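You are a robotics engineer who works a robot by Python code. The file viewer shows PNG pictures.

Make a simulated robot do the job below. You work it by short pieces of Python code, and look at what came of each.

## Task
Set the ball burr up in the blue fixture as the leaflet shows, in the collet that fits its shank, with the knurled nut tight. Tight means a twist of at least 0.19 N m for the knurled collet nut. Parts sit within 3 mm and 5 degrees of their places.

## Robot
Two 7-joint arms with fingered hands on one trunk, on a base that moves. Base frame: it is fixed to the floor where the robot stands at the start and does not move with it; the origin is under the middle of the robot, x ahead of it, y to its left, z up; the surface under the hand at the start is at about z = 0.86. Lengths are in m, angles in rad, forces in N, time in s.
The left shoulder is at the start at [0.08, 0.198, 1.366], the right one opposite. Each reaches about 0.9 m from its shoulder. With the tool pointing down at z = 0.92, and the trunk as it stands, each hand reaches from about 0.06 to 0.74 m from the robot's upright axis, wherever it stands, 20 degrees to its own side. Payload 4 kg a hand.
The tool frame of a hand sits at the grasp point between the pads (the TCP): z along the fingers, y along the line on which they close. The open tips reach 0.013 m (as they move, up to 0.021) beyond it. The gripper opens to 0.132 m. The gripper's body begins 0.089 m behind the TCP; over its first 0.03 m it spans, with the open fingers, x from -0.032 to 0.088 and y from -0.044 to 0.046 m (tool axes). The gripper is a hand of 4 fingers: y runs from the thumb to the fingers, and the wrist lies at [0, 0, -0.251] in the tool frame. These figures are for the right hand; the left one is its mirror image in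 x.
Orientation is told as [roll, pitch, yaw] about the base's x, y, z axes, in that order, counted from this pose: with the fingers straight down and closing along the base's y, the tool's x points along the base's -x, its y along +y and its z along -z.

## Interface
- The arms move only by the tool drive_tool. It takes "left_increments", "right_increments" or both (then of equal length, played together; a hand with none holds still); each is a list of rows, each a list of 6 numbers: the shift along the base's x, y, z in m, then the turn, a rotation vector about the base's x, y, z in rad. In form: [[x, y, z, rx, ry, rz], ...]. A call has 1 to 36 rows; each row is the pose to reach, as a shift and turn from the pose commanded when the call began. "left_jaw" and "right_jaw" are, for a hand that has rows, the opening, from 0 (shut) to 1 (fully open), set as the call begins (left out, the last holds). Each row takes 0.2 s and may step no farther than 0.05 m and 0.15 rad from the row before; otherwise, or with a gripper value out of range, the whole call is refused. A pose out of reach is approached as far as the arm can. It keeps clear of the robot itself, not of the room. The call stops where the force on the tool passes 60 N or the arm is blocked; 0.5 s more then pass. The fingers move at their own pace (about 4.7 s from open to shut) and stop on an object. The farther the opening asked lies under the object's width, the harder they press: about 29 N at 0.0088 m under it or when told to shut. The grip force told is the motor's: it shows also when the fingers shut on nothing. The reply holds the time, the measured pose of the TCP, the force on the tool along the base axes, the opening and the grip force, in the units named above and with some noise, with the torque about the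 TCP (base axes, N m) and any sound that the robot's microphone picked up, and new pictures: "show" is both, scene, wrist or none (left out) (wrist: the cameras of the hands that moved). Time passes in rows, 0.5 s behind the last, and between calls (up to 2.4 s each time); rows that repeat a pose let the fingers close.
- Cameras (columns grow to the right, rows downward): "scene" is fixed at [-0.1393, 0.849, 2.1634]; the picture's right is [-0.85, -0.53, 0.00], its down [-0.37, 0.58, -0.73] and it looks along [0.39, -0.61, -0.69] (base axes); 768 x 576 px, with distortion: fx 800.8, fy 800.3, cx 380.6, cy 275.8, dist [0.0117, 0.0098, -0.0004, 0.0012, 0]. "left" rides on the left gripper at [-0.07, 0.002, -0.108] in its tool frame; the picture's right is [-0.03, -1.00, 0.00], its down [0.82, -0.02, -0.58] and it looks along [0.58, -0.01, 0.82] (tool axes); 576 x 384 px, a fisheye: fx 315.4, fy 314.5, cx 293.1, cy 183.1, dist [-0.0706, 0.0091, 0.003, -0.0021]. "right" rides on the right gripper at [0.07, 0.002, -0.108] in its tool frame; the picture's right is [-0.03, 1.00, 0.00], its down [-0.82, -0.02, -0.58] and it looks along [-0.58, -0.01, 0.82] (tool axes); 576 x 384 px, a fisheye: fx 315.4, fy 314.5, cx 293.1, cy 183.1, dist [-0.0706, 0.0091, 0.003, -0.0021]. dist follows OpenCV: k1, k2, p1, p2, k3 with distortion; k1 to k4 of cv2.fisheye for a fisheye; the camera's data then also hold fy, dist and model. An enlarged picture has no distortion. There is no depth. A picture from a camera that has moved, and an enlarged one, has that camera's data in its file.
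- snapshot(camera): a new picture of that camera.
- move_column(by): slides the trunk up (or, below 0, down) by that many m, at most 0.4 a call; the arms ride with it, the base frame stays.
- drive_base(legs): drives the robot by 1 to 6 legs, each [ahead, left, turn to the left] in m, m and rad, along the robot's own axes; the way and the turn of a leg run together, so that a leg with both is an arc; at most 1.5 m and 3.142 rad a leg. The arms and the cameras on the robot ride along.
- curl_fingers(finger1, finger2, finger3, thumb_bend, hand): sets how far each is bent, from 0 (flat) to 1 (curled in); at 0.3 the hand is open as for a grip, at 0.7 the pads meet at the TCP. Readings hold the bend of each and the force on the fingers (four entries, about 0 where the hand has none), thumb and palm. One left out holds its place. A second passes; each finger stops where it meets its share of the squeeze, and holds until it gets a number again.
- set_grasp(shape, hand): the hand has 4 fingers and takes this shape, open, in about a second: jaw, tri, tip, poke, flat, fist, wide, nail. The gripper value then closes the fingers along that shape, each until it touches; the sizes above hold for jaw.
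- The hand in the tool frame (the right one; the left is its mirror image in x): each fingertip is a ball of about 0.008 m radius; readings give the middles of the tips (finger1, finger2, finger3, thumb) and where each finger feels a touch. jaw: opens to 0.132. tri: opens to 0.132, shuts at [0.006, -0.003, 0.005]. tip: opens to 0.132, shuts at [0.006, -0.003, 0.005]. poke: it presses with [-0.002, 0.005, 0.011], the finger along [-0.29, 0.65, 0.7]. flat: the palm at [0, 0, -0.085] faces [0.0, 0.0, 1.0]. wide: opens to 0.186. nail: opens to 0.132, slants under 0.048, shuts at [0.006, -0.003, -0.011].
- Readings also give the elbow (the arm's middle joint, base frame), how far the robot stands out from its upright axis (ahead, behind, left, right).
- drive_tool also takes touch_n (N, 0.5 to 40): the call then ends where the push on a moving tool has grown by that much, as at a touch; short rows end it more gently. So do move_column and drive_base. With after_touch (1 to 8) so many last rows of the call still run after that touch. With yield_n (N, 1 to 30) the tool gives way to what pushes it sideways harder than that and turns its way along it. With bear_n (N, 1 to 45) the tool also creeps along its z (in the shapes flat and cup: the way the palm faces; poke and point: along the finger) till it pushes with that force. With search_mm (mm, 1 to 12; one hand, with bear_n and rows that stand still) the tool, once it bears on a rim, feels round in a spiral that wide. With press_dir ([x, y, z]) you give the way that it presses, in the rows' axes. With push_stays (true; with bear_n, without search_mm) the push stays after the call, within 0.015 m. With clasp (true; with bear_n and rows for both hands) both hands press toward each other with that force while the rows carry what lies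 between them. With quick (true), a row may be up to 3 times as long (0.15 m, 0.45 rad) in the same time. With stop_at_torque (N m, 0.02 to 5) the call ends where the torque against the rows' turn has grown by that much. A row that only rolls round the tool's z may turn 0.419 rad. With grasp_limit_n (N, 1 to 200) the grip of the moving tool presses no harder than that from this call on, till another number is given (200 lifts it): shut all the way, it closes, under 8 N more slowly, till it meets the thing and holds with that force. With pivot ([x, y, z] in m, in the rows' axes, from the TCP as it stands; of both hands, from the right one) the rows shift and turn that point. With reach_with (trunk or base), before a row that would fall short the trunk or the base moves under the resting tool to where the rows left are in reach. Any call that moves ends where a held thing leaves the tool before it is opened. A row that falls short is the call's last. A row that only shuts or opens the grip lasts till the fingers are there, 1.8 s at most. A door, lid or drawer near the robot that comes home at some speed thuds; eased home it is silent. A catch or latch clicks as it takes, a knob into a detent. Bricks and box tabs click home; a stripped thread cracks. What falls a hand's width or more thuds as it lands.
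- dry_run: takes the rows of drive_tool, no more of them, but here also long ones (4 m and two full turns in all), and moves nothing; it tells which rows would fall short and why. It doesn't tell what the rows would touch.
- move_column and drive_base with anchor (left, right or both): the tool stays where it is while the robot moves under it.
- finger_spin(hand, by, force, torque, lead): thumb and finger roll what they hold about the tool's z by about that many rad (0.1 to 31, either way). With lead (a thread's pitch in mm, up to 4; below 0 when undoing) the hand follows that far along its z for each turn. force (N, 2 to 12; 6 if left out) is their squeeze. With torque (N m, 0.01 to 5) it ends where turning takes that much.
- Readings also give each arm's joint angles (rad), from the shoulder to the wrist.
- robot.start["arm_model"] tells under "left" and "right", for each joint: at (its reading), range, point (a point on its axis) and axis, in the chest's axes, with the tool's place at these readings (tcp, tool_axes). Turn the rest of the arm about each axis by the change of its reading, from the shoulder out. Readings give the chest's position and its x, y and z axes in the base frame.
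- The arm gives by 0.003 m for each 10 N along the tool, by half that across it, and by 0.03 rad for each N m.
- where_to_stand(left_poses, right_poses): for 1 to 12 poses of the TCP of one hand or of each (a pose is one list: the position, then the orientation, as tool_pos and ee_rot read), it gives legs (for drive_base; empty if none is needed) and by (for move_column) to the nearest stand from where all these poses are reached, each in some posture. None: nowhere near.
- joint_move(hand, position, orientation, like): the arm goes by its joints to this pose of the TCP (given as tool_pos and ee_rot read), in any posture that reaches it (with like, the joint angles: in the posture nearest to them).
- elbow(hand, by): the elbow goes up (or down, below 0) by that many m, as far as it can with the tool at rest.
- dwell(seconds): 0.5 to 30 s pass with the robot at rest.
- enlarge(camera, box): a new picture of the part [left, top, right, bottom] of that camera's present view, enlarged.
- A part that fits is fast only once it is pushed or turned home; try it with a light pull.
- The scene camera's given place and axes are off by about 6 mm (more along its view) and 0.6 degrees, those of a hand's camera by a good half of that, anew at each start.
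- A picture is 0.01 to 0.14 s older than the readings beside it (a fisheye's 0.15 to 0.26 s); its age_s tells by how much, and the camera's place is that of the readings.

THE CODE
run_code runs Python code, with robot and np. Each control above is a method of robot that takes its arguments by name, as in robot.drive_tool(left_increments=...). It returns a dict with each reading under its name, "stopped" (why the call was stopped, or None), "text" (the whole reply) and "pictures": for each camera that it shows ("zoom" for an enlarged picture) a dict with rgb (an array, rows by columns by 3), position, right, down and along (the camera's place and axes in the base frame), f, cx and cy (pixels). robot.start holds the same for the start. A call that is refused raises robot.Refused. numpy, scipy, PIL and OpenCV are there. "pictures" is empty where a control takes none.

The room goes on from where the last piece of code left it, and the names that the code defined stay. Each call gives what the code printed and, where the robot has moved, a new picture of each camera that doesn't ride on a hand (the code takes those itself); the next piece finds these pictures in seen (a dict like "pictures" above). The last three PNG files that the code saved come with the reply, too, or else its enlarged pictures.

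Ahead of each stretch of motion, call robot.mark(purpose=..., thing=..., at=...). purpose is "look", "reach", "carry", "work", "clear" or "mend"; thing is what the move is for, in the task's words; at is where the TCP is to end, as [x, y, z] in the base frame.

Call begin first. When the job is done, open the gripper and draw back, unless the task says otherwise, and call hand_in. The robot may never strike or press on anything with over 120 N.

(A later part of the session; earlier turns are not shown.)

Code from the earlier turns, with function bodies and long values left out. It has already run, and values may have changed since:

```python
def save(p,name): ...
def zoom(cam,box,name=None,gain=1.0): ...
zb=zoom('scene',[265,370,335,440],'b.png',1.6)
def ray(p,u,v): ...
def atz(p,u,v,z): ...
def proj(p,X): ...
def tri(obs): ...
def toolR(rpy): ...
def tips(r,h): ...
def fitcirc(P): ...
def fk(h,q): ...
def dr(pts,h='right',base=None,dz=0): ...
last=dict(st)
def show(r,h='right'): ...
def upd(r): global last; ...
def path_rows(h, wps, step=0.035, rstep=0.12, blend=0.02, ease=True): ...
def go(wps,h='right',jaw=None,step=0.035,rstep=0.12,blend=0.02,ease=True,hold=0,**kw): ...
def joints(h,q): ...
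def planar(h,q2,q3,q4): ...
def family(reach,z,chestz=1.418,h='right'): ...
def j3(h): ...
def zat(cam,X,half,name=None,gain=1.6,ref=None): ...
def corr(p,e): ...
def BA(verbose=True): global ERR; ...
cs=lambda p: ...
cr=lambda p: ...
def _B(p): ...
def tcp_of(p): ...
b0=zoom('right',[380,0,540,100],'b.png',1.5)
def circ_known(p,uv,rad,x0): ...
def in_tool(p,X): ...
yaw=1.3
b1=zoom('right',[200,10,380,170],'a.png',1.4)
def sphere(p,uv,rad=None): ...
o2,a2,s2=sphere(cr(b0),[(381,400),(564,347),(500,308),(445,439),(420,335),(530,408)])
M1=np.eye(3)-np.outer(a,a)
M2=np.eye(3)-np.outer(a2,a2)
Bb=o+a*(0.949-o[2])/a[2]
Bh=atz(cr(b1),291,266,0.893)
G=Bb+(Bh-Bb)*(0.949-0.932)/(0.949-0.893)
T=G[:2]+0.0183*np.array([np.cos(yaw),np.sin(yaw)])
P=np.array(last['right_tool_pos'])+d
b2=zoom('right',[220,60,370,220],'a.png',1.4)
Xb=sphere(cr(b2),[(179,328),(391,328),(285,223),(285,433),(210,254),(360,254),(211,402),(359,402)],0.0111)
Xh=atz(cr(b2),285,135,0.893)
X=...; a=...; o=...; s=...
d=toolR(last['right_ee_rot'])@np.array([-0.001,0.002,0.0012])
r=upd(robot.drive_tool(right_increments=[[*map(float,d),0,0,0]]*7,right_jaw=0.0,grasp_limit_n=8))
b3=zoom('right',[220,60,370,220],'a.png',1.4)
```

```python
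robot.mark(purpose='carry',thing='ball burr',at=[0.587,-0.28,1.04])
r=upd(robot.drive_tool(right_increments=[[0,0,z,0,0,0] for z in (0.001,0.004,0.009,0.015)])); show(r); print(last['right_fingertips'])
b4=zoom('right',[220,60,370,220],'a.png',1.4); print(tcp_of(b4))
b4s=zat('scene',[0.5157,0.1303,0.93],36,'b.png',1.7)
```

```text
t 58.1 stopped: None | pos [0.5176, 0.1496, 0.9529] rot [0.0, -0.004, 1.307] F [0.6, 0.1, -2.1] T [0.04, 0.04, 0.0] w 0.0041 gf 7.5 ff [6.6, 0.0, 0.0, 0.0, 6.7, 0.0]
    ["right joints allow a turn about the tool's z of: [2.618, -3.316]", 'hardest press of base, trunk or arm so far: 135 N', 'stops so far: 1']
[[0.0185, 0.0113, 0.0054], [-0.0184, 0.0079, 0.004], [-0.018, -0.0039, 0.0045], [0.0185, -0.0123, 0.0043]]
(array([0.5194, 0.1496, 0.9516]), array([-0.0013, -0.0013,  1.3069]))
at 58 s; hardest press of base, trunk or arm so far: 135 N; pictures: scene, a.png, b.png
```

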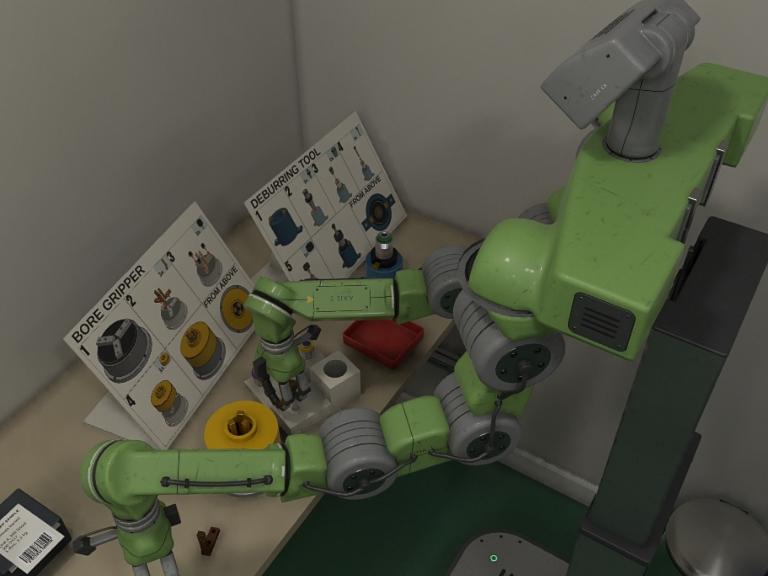

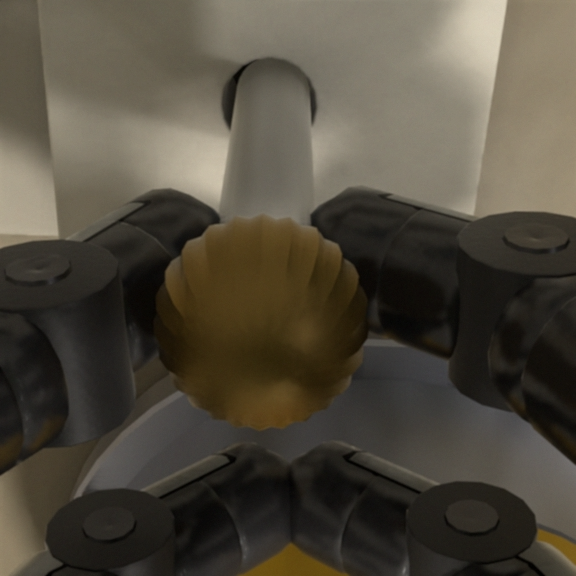

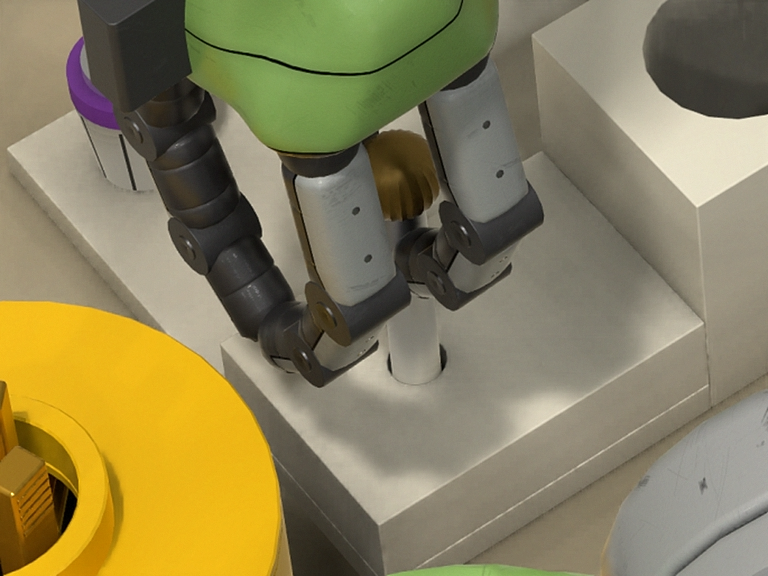

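```python
P=last['right_tool_pos']; y=last['right_ee_rot'][2]
wp=[[P[0]-0.0005,P[1],1.035,y],[0.565,-0.08,1.10,0.85],[0.5865,-0.2803,1.101,0.5]]
print(robot.dry_run(right_increments=path_rows('right',wp,blend=[0.04,0.08],step=0.032))['text'].split('\n')[0])
r=go(wp,blend=[0.04,0.08],step=0.032,hold=1); print(j3('right'),last['right_joint angles'],last['right_fingertips'])
b5=zoom('right',[220,30,370,190],'a.png',1.4); print(tcp_of(b5))
b5s=zat('scene',[0.573,-0.289,1.05],30,'b.png',1.8)
```

```text
every row is in reach
t 63.1 stopped: None | pos [0.5871, -0.2794, 1.1007] rot [-0.005, -0.004, 0.499] F [0.2, 0.0, -1.3] T [0.03, 0.0, -0.02] w 0.0037 gf 8.6 ff [6.6, 0.0, 0.0, 0.0, 6.7, 0.0]
    ["right joints allow a turn about the tool's z of: [3.316, -3.142]", 'hardest press of base, trunk or arm so far: 135 N', 'stops so far: 1']
[ 0.1216 -0.2043 -0.1618] [0.162, 0.262, 1.065, 0.658, 2.073, 2.604, -0.157] [[0.0188, 0.0098, 0.0046], [-0.0184, 0.0079, 0.004], [-0.018, -0.0039, 0.0045], [0.0185, -0.0123, 0.0043]]
(array([ 0.5884, -0.2807,  1.1012]), array([-0.0041, -0.0008,  0.4987]))
at 63 s; hardest press of base, trunk or arm so far: 135 N; pictures: scene, a.png, b.png
```

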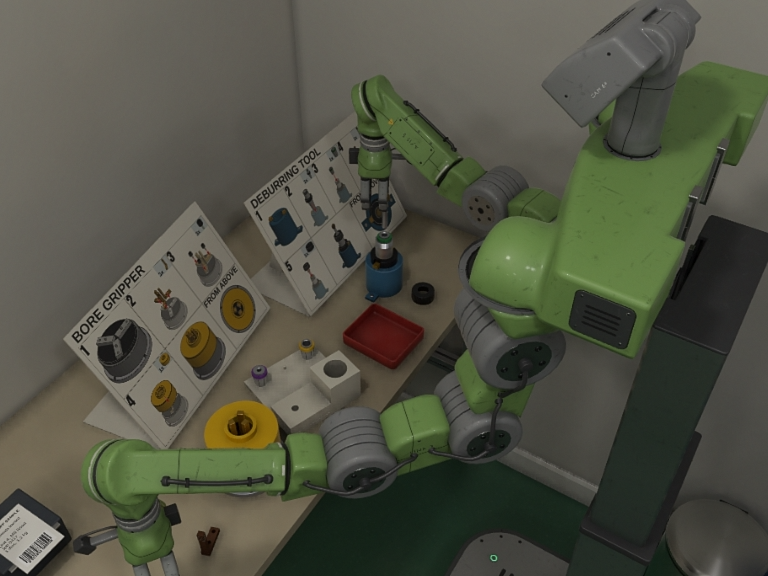

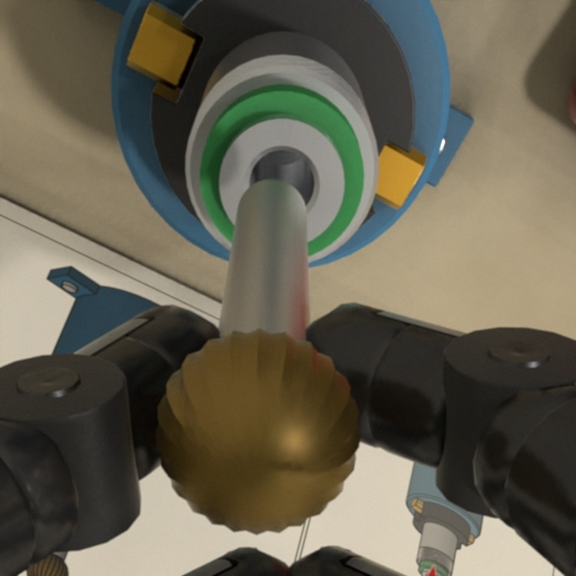

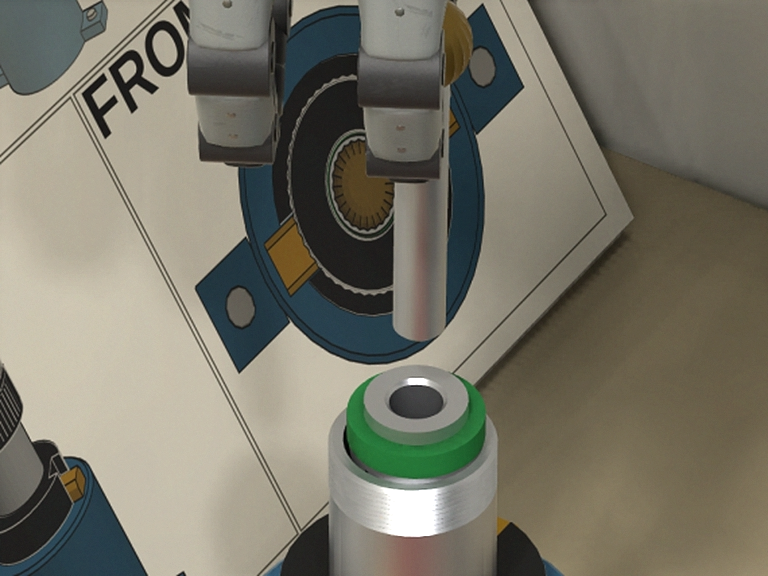

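```python
def ring(u,v,r): return [(u+r*np.cos(t),v+r*np.sin(t)) for t in np.linspace(0,2*np.pi,8,endpoint=False)]
for p,uv in ((b3,[(152,328),(366,328),(259,221),(259,433)]),(b4,[(154,322),(368,322),(262,214),(262,429)]),(b5,[(157,432),(361,432),(259,330),(259,533)])):
    print(in_tool(p,sphere(cr(p),uv,0.0111)))
b6=zoom('right',[260,55,325,120],'a.png',1.4)
b6s=zat('scene',[0.572,-0.289,1.022],14,'b.png',1.8)
print(tri([(cs(b5s),416,398),(cr(b5),282,180)]))
print(tri([(cs(b5s),419,324),(cr(b5),271,213)]))
print(tri([(cs(b5s),422,45),(cr(b5),259,431)]))
```

```text
[ 0.0173 -0.0008 -0.0106]
[ 0.0181 -0.0006 -0.0109]
[ 0.0179 -0.0009 -0.0105]
(array([ 0.5717, -0.2883,  1.0109]), [0.0003, 0.0003])
(array([ 0.5724, -0.29  ,  1.0317]), [0.0001, 0.0001])
(array([ 0.5724, -0.2903,  1.1119]), [0.0003, 0.0003])
at 63 s; hardest press of base, trunk or arm so far: 135 N; pictures: a.png, b.png
```

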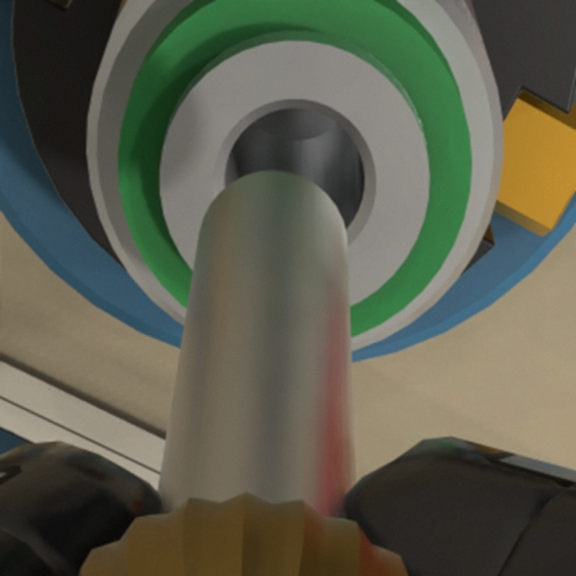

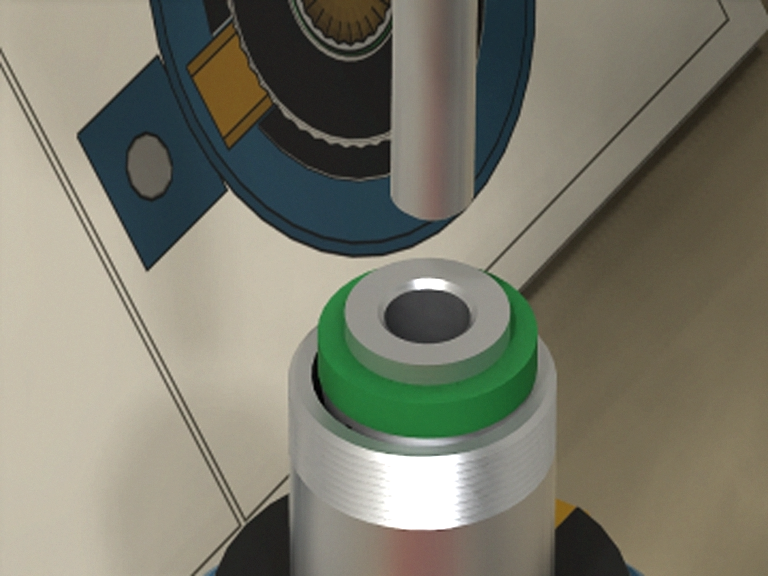

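```python
rows=[[-0.0007*f,0.0017*f,-0.0175*g,0,0,0] for f,g in ((0.5,0.25),(1,0.65),(1,0.9),(1,1))]
r=upd(robot.drive_tool(right_increments=rows)); show(r)
b7=zoom('right',[260,55,325,120],'a.png',1.4); print(tcp_of(b7))
b7s=zat('scene',[0.572,-0.289,1.022],14,'b.png',1.8)
```

```text
t 64.4 stopped: None | pos [0.5871, -0.2778, 1.0841] rot [0.004, -0.003, 0.5] F [-0.3, 0.1, -1.3] T [-0.03, -0.03, -0.01] w 0.0037 gf 7.6 ff [6.6, 0.1, 0.0, 0.1, 6.9, 0.0]
    ["right joints allow a turn about the tool's z of: [3.316, -3.142]", 'hardest press of base, trunk or arm so far: 135 N', 'stops so far: 1']
(array([ 0.5857, -0.2758,  1.0832]), array([ 0.0055, -0.0009,  0.4968]))
at 64 s; hardest press of base, trunk or arm so far: 135 N; pictures: scene, a.png, b.png
```

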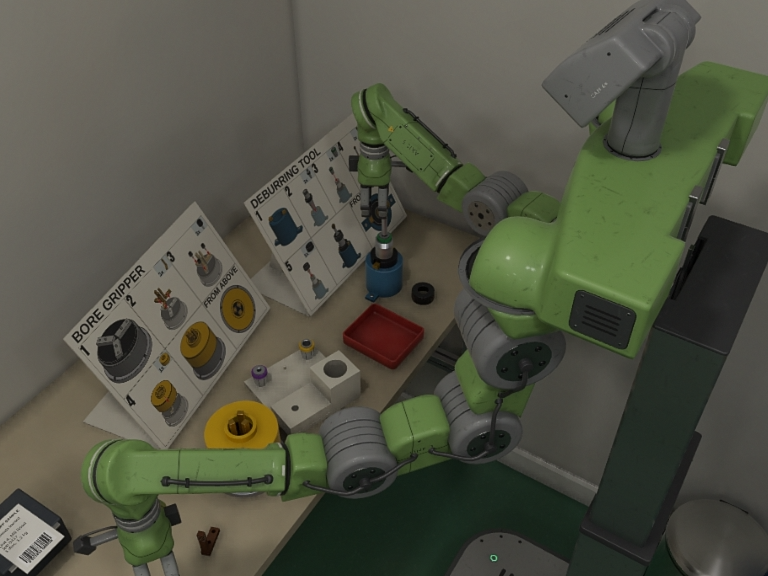

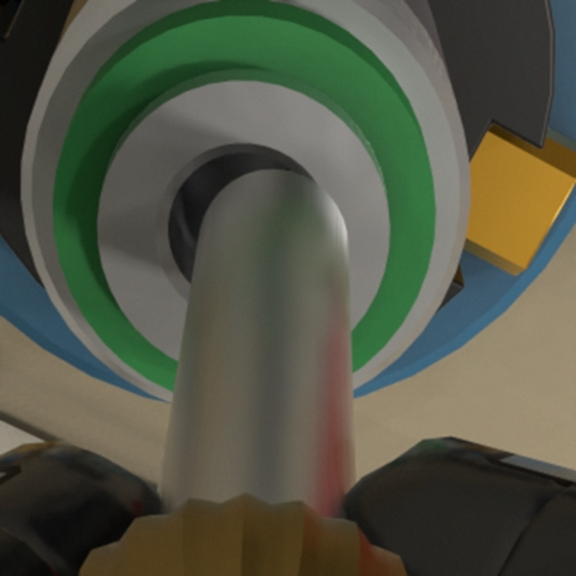

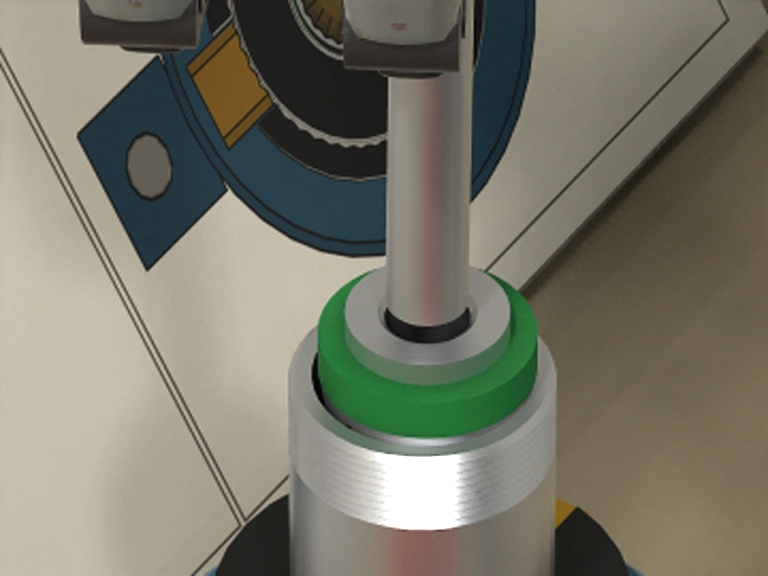

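```python
a=tri([(cs(b7s),428,311),(cr(b7),244,231)])[0]; b=tri([(cs(b7s),427,296),(cr(b7),272,247)])[0]; print(a,b,a-b)
d=a-b
rows=[[float(d[0]),float(d[1]),z,0,0,0] for z in (-0.001,-0.0025)]
r=upd(robot.drive_tool(right_increments=rows)); show(r)
b8=zoom('right',[260,55,325,120],'a.png',1.4); print(tcp_of(b8))
b8s=zat('scene',[0.572,-0.289,1.022],14,'b.png',1.8)
```

```text
[ 0.5703 -0.2866  1.0125] [ 0.5692 -0.2846  1.0172] [ 0.0011 -0.002  -0.0048]
t 65.2 stopped: None | pos [0.5877, -0.2778, 1.081] rot [0.006, -0.003, 0.5] F [-0.2, -0.2, -1.1] T [-0.04, -0.03, 0.01] w 0.0037 gf 8.0 ff [6.5, 0.1, 0.0, 0.1, 6.8, 0.1]
    ["right joints allow a turn about the tool's z of: [3.316, -3.142]", 'hardest press of base, trunk or arm so far: 135 N', 'stops so far: 1']
(array([ 0.5878, -0.2777,  1.0806]), array([ 0.0057, -0.0016,  0.4977]))
at 65 s; hardest press of base, trunk or arm so far: 135 N; pictures: scene, a.png, b.png
```

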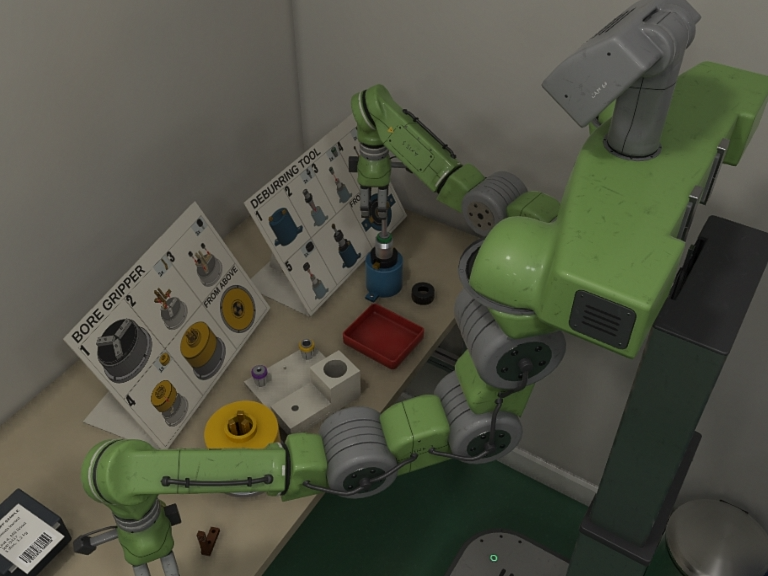

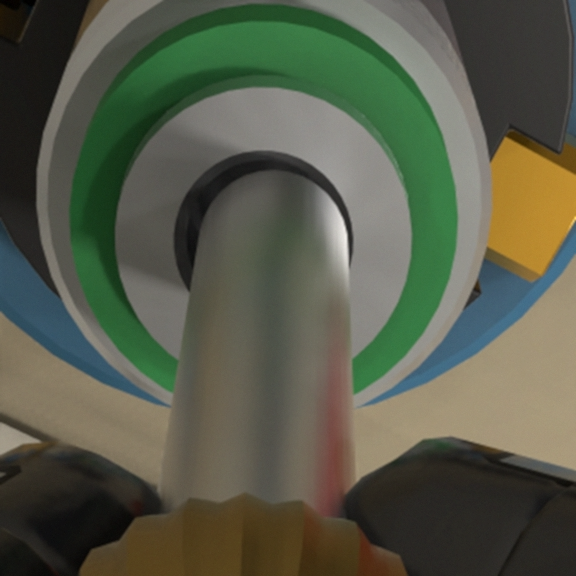

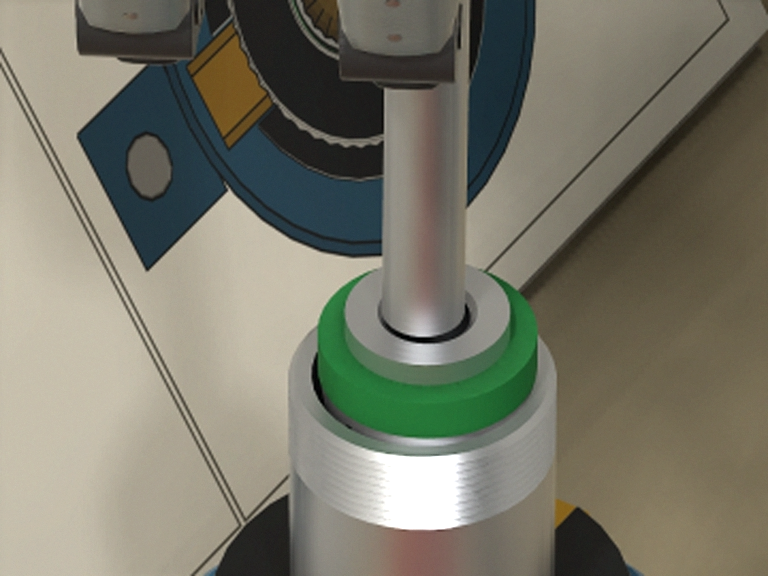

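```python
zs=[0.0005,0.002,0.004,0.006,0.009,0.012,0.016,0.02,0.024,0.028,0.032,0.035,0.038,0.041,0.043,0.045,0.047,0.049]
rows=[[0.0008*min(1,max(0,(z-0.005)/0.025)),-0.0008,-z,0,0,0] for z in zs]
r=upd(robot.drive_tool(right_increments=rows,touch_n=5)); show(r); print(last['right_fingertips'])
b9=zoom('right',[220,50,370,210],'a.png',1.4); print(tcp_of(b9))
b9s=zat('scene',[0.572,-0.289,1.022],22,'b.png',1.8)
```

```text
t 69.0 stopped: stopped in row 17 (right hand): the force on the tool changed by as much as was asked; the commanded pose now lies on the row's line, as far along as the tool got | pos [0.5868, -0.2795, 1.0417] rot [0.004, -0.001, 0.497] F [-1.0, 0.8, -0.4] T [-0.02, 0.01, -0.02] w 0.0038 gf 7.9 ff [7.4, 0.0, 0.0, 0.1, 7.3, 0.0]
    ["right joints allow a turn about the tool's z of: [3.316, -3.142]", 'hardest press of base, trunk or arm so far: 135 N', 'stops so far: 1', "stopped in row 17 (right hand): the force on the tool changed by as much as was asked; the commanded pose now lies on the row's line, as far along as the tool got"]
[[0.0188, 0.0098, 0.0046], [-0.0184, 0.0079, 0.004], [-0.018, -0.0039, 0.0045], [0.0185, -0.0123, 0.0043]]
(array([ 0.5882, -0.2811,  1.04  ]), array([0.0036, 0.0006, 0.4983]))
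at 69 s; hardest press of base, trunk or arm so far: 135 N; pictures: scene, a.png, b.png
```

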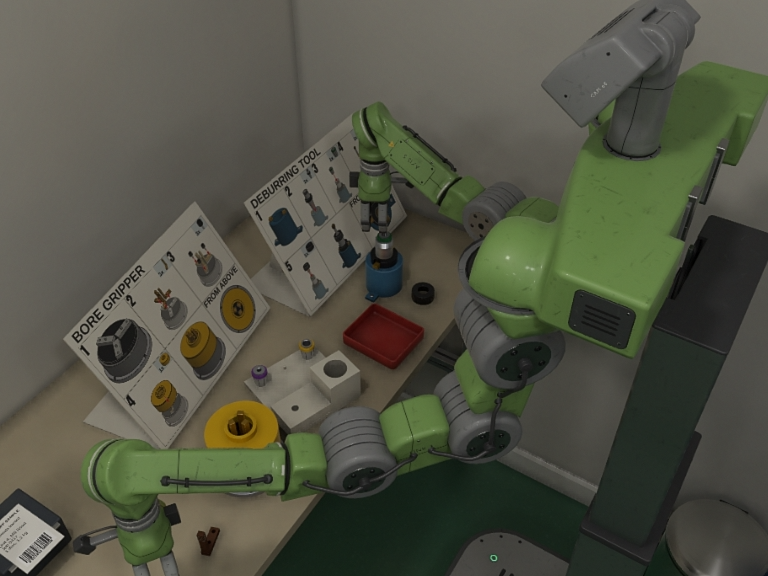

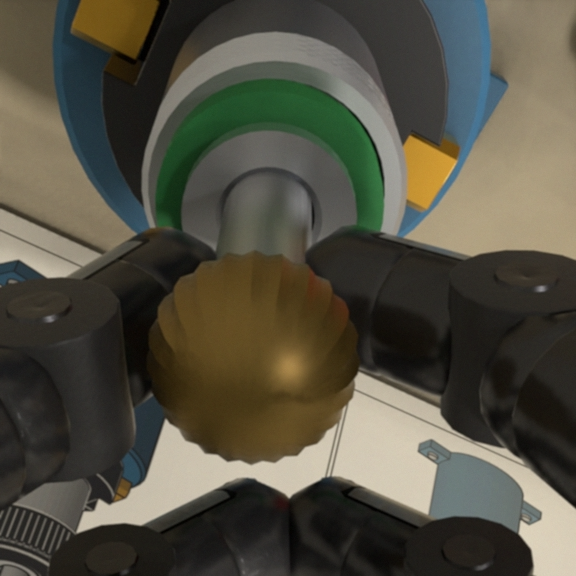

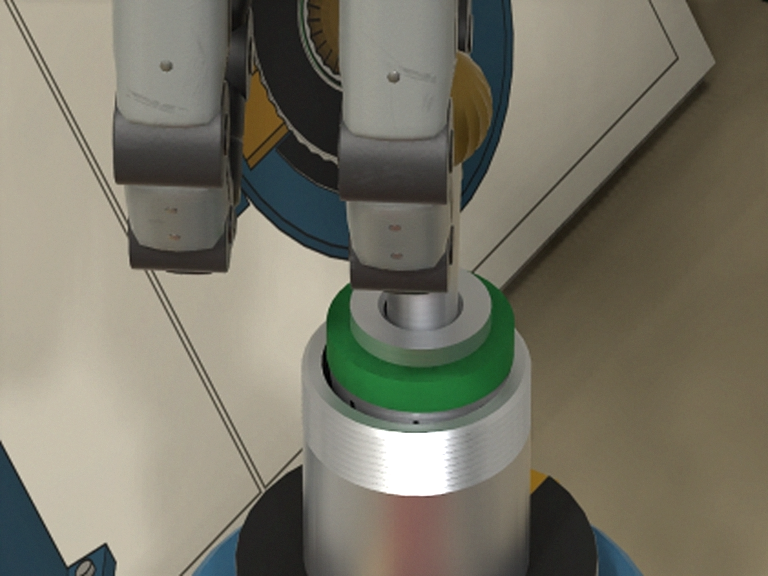

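```python
robot.mark(purpose='clear',thing='ball burr',at=[0.58,-0.283,1.082])
rows=[[0,0,-0.0015,0,0,0]]*5+[[-0.002*k,-0.001*k,z,0,0,0] for k,z in enumerate((0.008,0.026,0.041))]
r=upd(robot.drive_tool(right_increments=rows,right_jaw=0.47)); show(r); print(last['right_fingertips'])
b10=zoom('right',[220,40,370,190],'a.png',1.4); print(tcp_of(b10))
b10s=zat('scene',[0.572,-0.289,1.022],22,'b.png',1.8)
wp=[[0.478,-0.299,1.07,0.1],[0.475,-0.2995,0.922,0.0]]
print(robot.dry_run(right_increments=path_rows('right',wp,blend=0.06,step=0.03))['text'].split('\n')[0])
```

```text
t 71.4 stopped: None | pos [0.5835, -0.2806, 1.0836] rot [0.004, -0.002, 0.499] F [-0.1, 0.7, 0.2] T [-0.01, -0.01, 0.01] w 0.0613 gf 0.1 ff [0.0, 0.0, 0.0, 0.0, 0.0, 0.1]
    ["right joints allow a turn about the tool's z of: [3.316, -3.142]", 'hardest press of base, trunk or arm so far: 135 N', 'stops so far: 1']
[[0.0178, 0.0381, 0.0054], [-0.0179, 0.038, 0.0055], [-0.0182, -0.0386, 0.0052], [0.019, -0.0395, 0.0057]]
(array([ 0.5835, -0.2808,  1.0823]), array([0.0035, 0.    , 0.4977]))
every row is in reach
at 71 s; hardest press of base, trunk or arm so far: 135 N; pictures: scene, a.png, b.png
```

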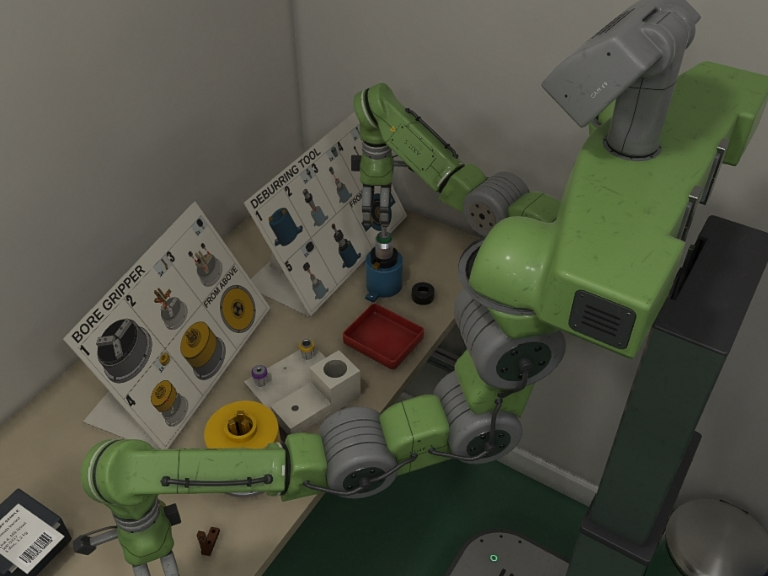

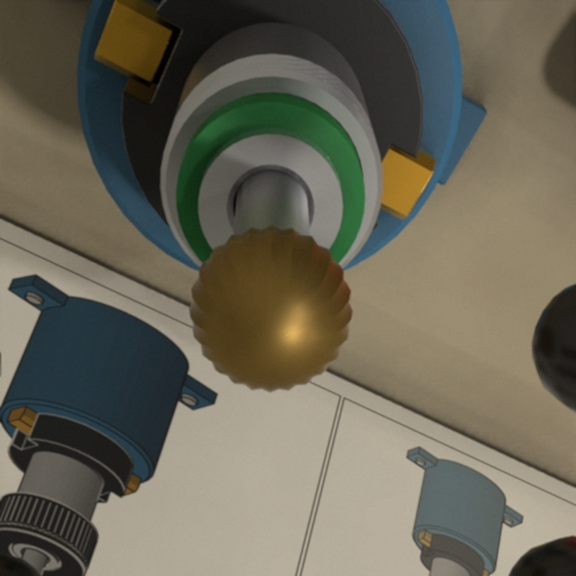

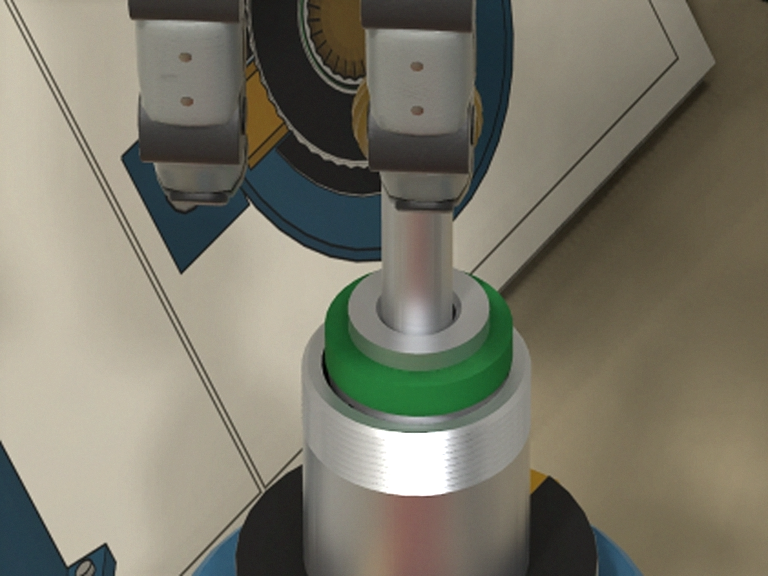

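```python
robot.mark(purpose='reach',thing='knurled collet nut',at=[0.475,-0.2995,0.879])
wp=[[0.485,-0.298,1.075,0.15],[0.475,-0.2995,0.918,0.0]]
r=go(wp,blend=0.05,step=0.025); print(j3('right'),last['right_joint angles'],last['right_fingertips'])
n1=zoom('right',[210,40,380,210],'a.png',1.8); print(tcp_of(n1))
n1s=zat('scene',[0.572,-0.289,1.022],22,'b.png',1.8)
n1t=zat('scene',[0.475,-0.2995,0.90],36,'c.png',1.8)
```

```text
t 74.2 stopped: None | pos [0.4747, -0.301, 0.9173] rot [0.002, 0.003, -0.002] F [0.5, -1.2, 0.2] T [0.0, 0.01, 0.0] w 0.0617 gf 0.0 ff [0.0, 0.1, 0.1, 0.0, 0.1, 0.0]
    ["right joints allow a turn about the tool's z of: [2.443, -3.665]", 'hardest press of base, trunk or arm so far: 135 N', 'stops so far: 1']
[ 0.0489 -0.1893 -0.1648] [0.262, -0.185, 0.848, 1.073, 2.391, 2.159, 0.56] [[0.0178, 0.0381, 0.0054], [-0.0179, 0.038, 0.0055], [-0.0182, -0.0386, 0.0052], [0.019, -0.0395, 0.0057]]
(array([ 0.4774, -0.3014,  0.9177]), array([ 0.0019,  0.0047, -0.0038]))
at 74 s; hardest press of base, trunk or arm so far: 135 N; pictures: scene, a.png, b.png, c.png
```

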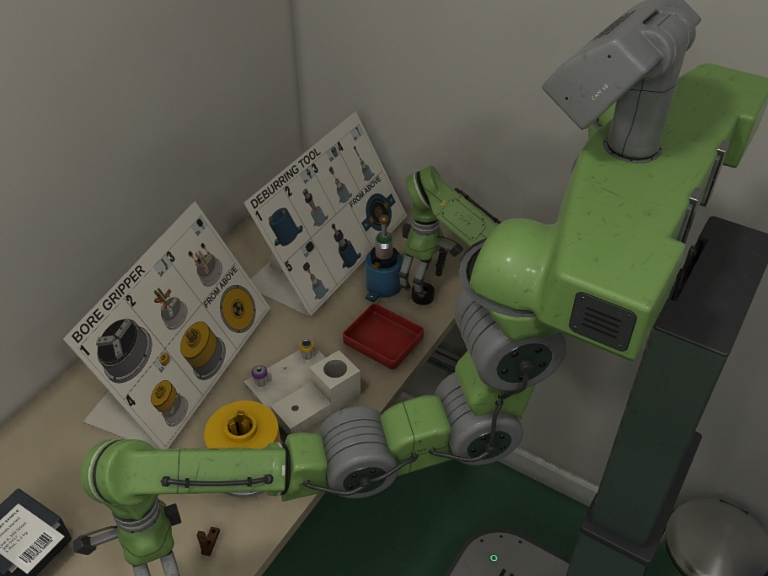

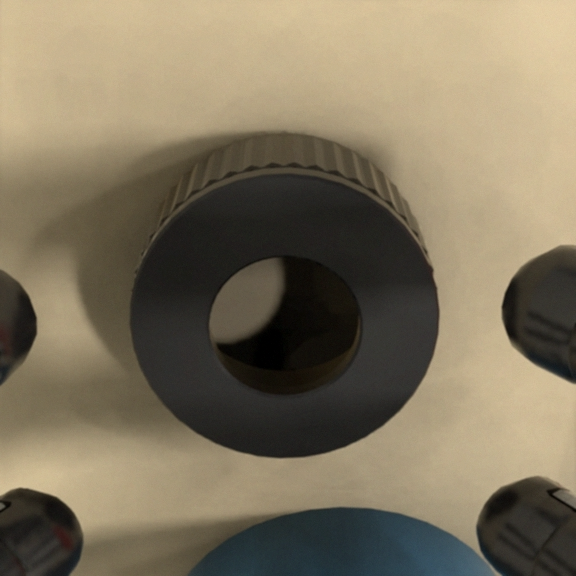

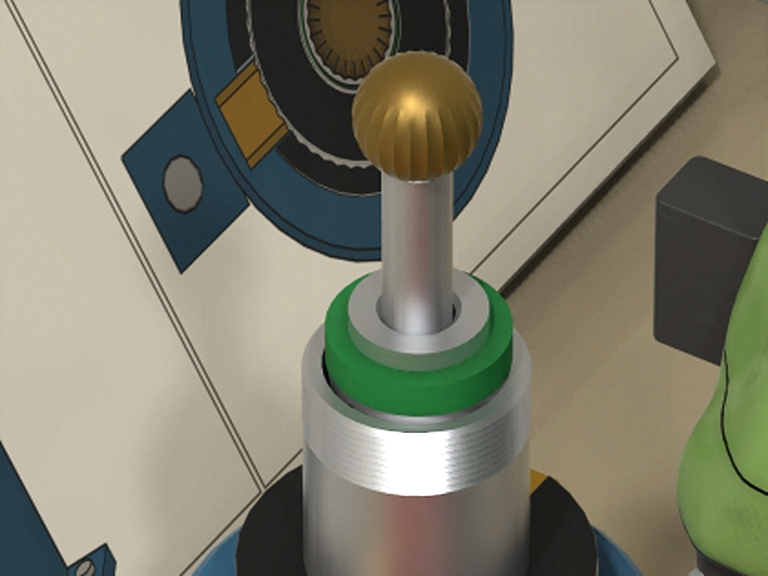

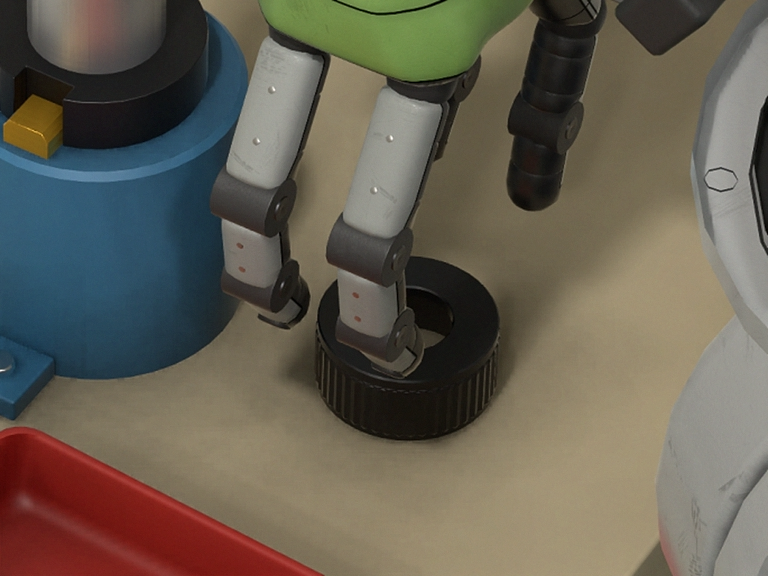

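```python
uvo=[(130,320),(439,315),(284,173),(286,458),(175,217),(394,216),(176,418),(394,416)]
uvi=[(208,327),(363,325),(285,256),(286,395)]
for z in (0.880,0.883): print(z,fitcirc([atz(cr(n1),u,v,z) for u,v in uvo]),fitcirc([atz(cr(n1),u,v,z) for u,v in uvi]),fitcirc([atz(cs(n1t),u,v,z) for u,v in [(318,318),(500,316),(408,256),(425,379),(470,363),(470,271)]]))
C,e=circ_known(cr(n1),uvo,0.0259,[0.475,-0.3,0.882]); print(C,e)
c=fitcirc([atz(cr(n1),u,v,0.8815) for u,v in uvo])[0]
d=np.r_[c,0.8785]-tcp_of(n1)[0]; print(d)
P=np.array(last['right_tool_pos'])+d
r=go([[*P,last['right_ee_rot'][2]]],step=0.018,jaw=0.42); print(j3('right'),last['right_fingertips'])
n2=zoom('right',[190,70,400,270],'a.png',1.8); print(tcp_of(n2))
n2t=zat('scene',[0.475,-0.2995,0.89],30,'b.png',1.8)
```

```text
0.88 (array([ 0.4765, -0.2997]), np.float64(0.025879919681040867), np.float64(6.935455944428716e-05)) (array([ 0.4763, -0.2995]), np.float64(0.012874923494802917), np.float64(0.00016008279713354922)) (array([ 0.4757, -0.302 ]), np.float64(0.025579512374567997), np.float64(0.00048022323814165684))
0.883 (array([ 0.475 , -0.2997]), np.float64(0.02534785892933588), np.float64(6.79287111616522e-05)) (array([ 0.4749, -0.2995]), np.float64(0.012610230189831014), np.float64(0.0001567916828477632)) (array([ 0.4743, -0.2993]), np.float64(0.02551950898008314), np.float64(0.00047909674972495327))
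[ 0.4765 -0.2997  0.8799] 0.069
[-0.0016  0.0017 -0.0392]
t 75.7 stopped: None | pos [0.4726, -0.2982, 0.8769] rot [0.002, 0.003, -0.002] F [-0.2, 0.8, 0.5] T [-0.02, 0.02, 0.0] w 0.0547 gf 0.0 ff [0.0, 0.0, 0.0, 0.0, 0.0, 0.0]
    ["right joints allow a turn about the tool's z of: [2.443, -3.665]", 'hardest press of base, trunk or arm so far: 135 N', 'stops so far: 1']
[ 0.0547 -0.191  -0.1658] [[0.0176, 0.0353, 0.005], [-0.0177, 0.0346, 0.0051], [-0.0173, -0.035, 0.0055], [0.0191, -0.0349, 0.0045]]
(array([ 0.4735, -0.2987,  0.8768]), array([ 0.0018,  0.003 , -0.0032]))
at 76 s; hardest press of base, trunk or arm so far: 135 N; pictures: scene, a.png, b.png
```

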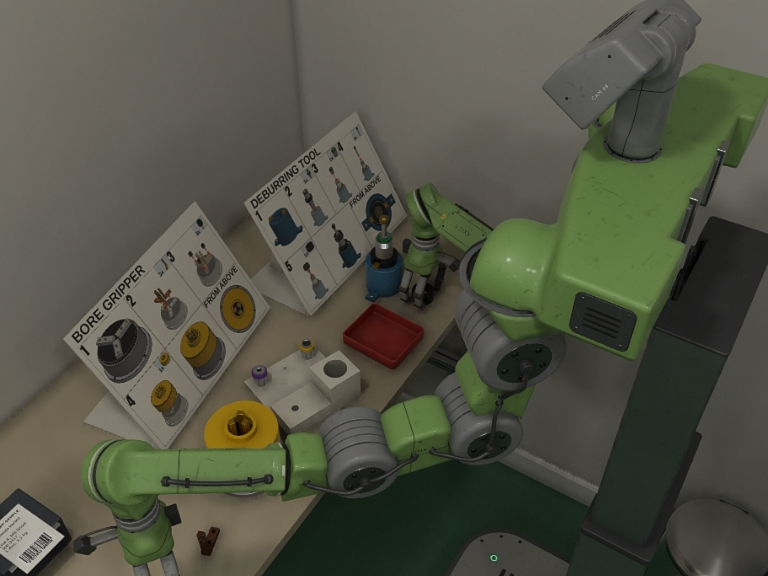

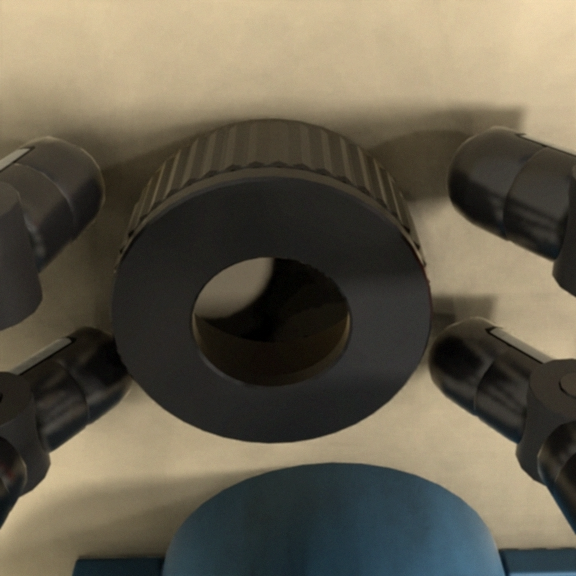

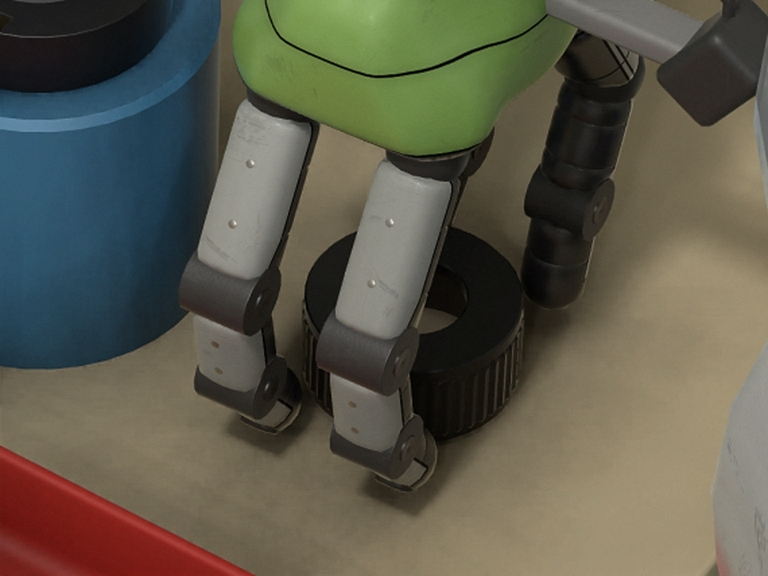

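```python
uvo=[(112,312),(431,308),(270,177),(271,443),(158,217),(384,215),(159,405),(384,403)]
C,e=circ_known(cr(n2),uvo,0.0255,[0.475,-0.3,0.882]); print(C,e,in_tool(n2,C))
d=C-tcp_of(n2)[0]
r=upd(robot.drive_tool(right_increments=[[float(d[0]),float(d[1]),0.0005,0,0,0]]*5,right_jaw=0.0,grasp_limit_n=12)); show(r); print(last['right_fingertips'])
n3=zoom('right',[190,70,400,270],'a.png',1.8); print(tcp_of(n3))
P=last['right_tool_pos']
wp=[[P[0]-0.002,P[1],0.99,0.6],[P[0]+0.02,P[1],1.10,1.8],[0.5725,-0.2885,1.096,2.9]]
rows=path_rows('right',wp,blend=[0.03,0.03],step=0.03,rstep=0.145); print(len(rows))
print(robot.dry_run(right_increments=rows)['text'].split('\n')[0])
print('ball',tri([(cs(n1s),417,116),(cr(b10),271,309)]),'collet',tri([(cs(n1s),419,309),(cr(b10),271,203)]))
```

```text
[ 0.475  -0.2995  0.8823] 0.159 [-0.0015 -0.0007 -0.0056]
t 77.1 stopped: None | pos [0.4739, -0.3002, 0.8784] rot [0.002, 0.001, -0.002] F [0.2, 0.0, 0.4] T [-0.03, -0.04, -0.01] w 0.0341 gf 9.0 ff [6.4, 6.7, 5.6, 0.0, 7.5, 0.0]
    ["right joints allow a turn about the tool's z of: [2.443, -3.665]", 'hardest press of base, trunk or arm so far: 135 N', 'stops so far: 1']
[[0.0175, 0.0262, 0.0051], [-0.0183, 0.0242, 0.0046], [-0.0177, -0.0239, 0.0051], [0.0191, -0.0252, 0.0053]]
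(array([ 0.4751, -0.2999,  0.8779]), array([ 0.0029,  0.0039, -0.0031]))
23
every row is in reach
ball (array([ 0.5718, -0.287 ,  1.0534]), [0.0004, 0.0004]) collet (array([ 0.5712, -0.2875,  1.011 ]), [0.0007, 0.0007])
at 77 s; hardest press of base, trunk or arm so far: 135 N; pictures: scene, a.png
```

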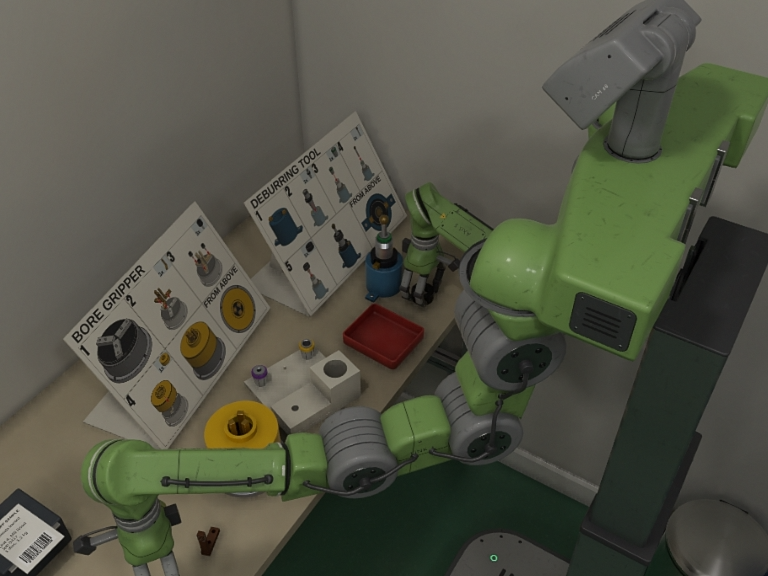

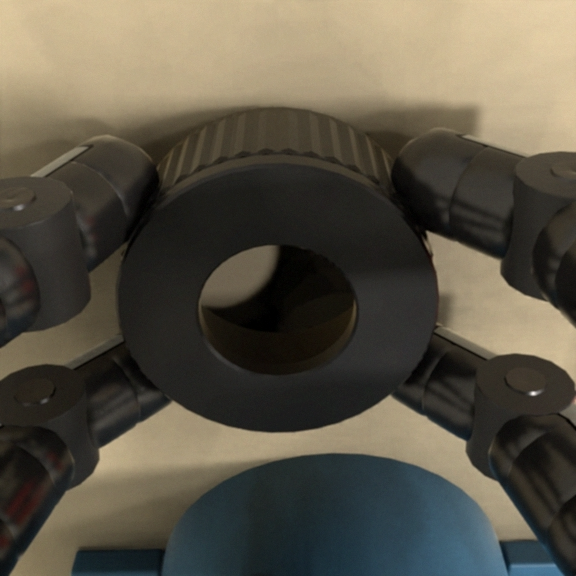

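```python
robot.mark(purpose='carry',thing='knurled collet nut',at=[0.5725,-0.2882,1.017])
wp=[[P[0],P[1],0.985,0.1],[P[0]+0.024,P[1],1.103,0.65],[0.5715,-0.288,1.099,2.9]]
rows=path_rows('right',wp,blend=[0.03,0.025],step=0.03,rstep=0.14); print(len(rows))
t=robot.dry_run(right_increments=rows)['text'].split('\n')[0]; print(t)
if t.startswith('every'):
    r=upd(robot.drive_tool(right_increments=rows)); show(r); print(j3('right'),last['right_joint angles'],last['right_fingertips'])
    n4=zoom('right',[190,20,400,240],'a.png',1.8); print(tcp_of(n4))
    n4s=zat('scene',[0.572,-0.289,1.05],30,'b.png',1.9)
```

```text
26
every row is in reach
t 82.6 stopped: None | pos [0.5737, -0.2862, 1.0994] rot [0.005, -0.006, 2.901] F [0.1, -0.2, -1.8] T [-0.03, 0.01, 0.0] w 0.033 gf 12.2 ff [10.0, 11.8, 9.9, 0.1, 12.4, 0.0]
    ["right joints allow a turn about the tool's z of: [5.76, -0.698]", 'hardest press of base, trunk or arm so far: 135 N', 'stops so far: 1']
[ 0.1079 -0.2026 -0.1649] [0.182, 0.178, 1.461, 0.18, 2.299, 2.299, -2.351] [[0.0179, 0.0248, 0.005], [-0.0189, 0.0246, 0.0051], [-0.0177, -0.0239, 0.0051], [0.0185, -0.0242, 0.0052]]
(array([ 0.5744, -0.2862,  1.0983]), array([ 0.0048, -0.0052,  2.8979]))
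at 83 s; hardest press of base, trunk or arm so far: 135 N; pictures: scene, a.png, b.png
```

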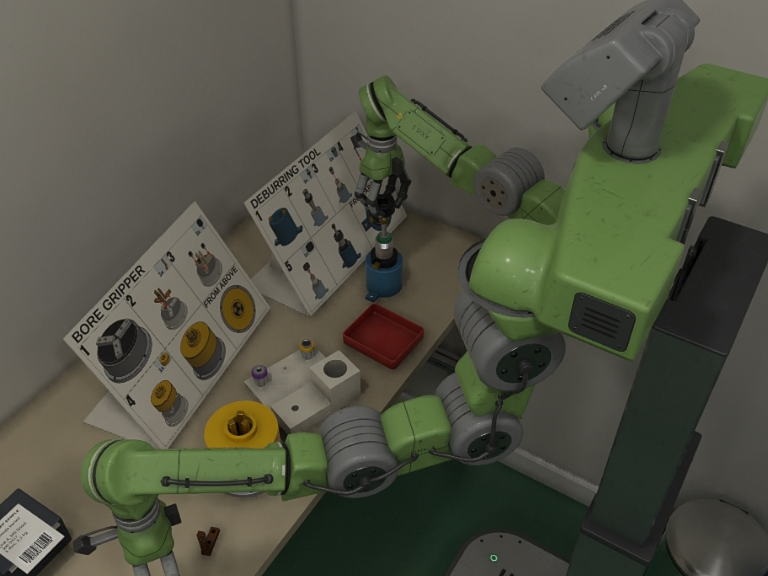

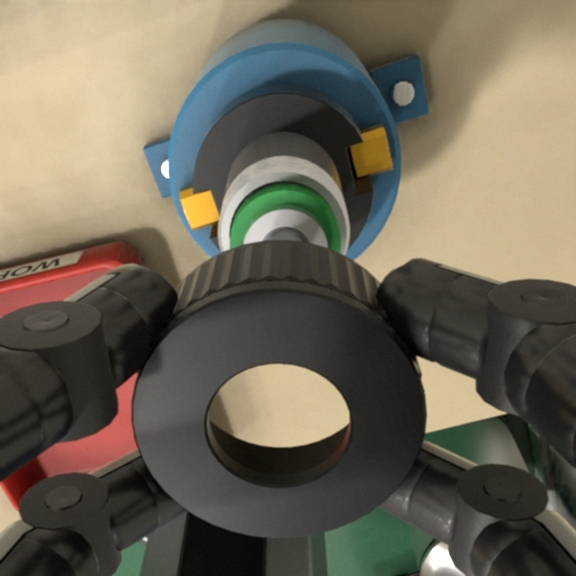

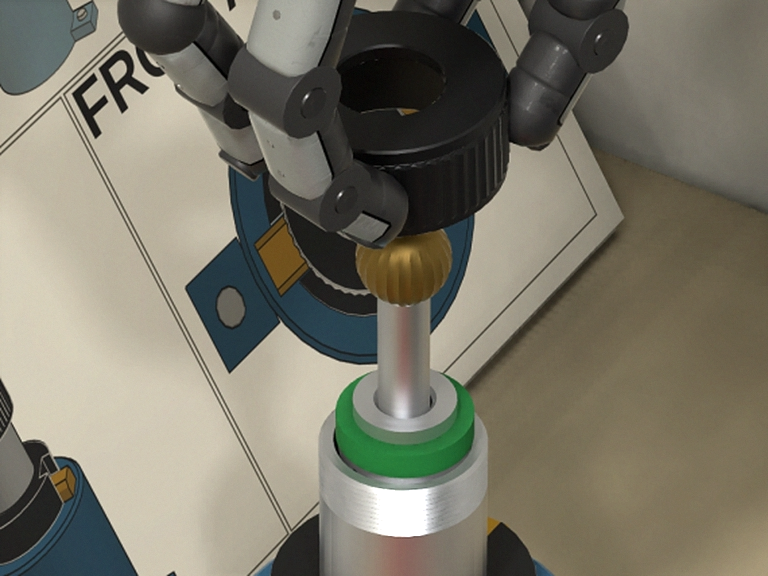

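```python
uvo=[(133,408),(426,405),(279,291),(280,537),(176,324),(383,322),(177,497),(383,496)]
C,e=circ_known(cr(n4),uvo,0.0255,[0.573,-0.287,1.103]); print('nut',C,e,in_tool(n4,C))
print('nut tri',tri([(cs(n4s),390,78),(cr(n4),279,427)]))
print('collet',fitcirc([atz(cr(n4),u,v,1.011) for u,v in [(244,243),(285,208),(327,245),(257,220),(314,220)]]))
print('ring',fitcirc([atz(cr(n4),u,v,1.007) for u,v in [(230,243),(341,245),(285,189),(247,205),(324,205)]]))
print('keys',(atz(cr(n4),199,209,0.945)+atz(cr(n4),372,156,0.945))/2)
print('nose base',fitcirc([atz(cr(n4),u,v,0.953) for u,v in [(285,132),(240,152),(328,150),(228,178),(341,175)]]))
for z in (1.101,1.104): print('nut s',z,fitcirc([atz(cs(n4s),u,v,z) for u,v in [(447,77),(390,43),(390,111),(345,57),(345,98)]]))
print('ball s',atz(cs(n4s),404,258,1.0525),'collet s',atz(cs(n4s),405,398,1.011))
```

```text
nut [ 0.5748 -0.287   1.1035] 0.386 [ 0.0006  0.0006 -0.0052]
nut tri (array([ 0.5753, -0.2867,  1.1038]), [0.0003, 0.0003])
collet (array([ 0.5716, -0.288 ]), np.float64(0.011802550495552913), np.float64(9.84584721752403e-05))
ring (array([ 0.5715, -0.288 ]), np.float64(0.015942848226833523), np.float64(7.863957327773731e-05))
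keys [ 0.5719 -0.2881  0.945 ]
nose base (array([ 0.5704, -0.288 ]), np.float64(0.020471750799258528), np.float64(0.0001371785777872336))
nut s 1.101 (array([ 0.5774, -0.2897]), np.float64(0.012370398365184826), np.float64(0.00017768111974359146))
nut s 1.104 (array([ 0.5754, -0.2865]), np.float64(0.012335318413811847), np.float64(0.00017717725197345088))
ball s [ 0.5725 -0.2879  1.0525] collet s [ 0.5722 -0.288   1.011 ]
at 83 s; hardest press of base, trunk or arm so far: 135 N; pictures: none, as the robot has not moved
```

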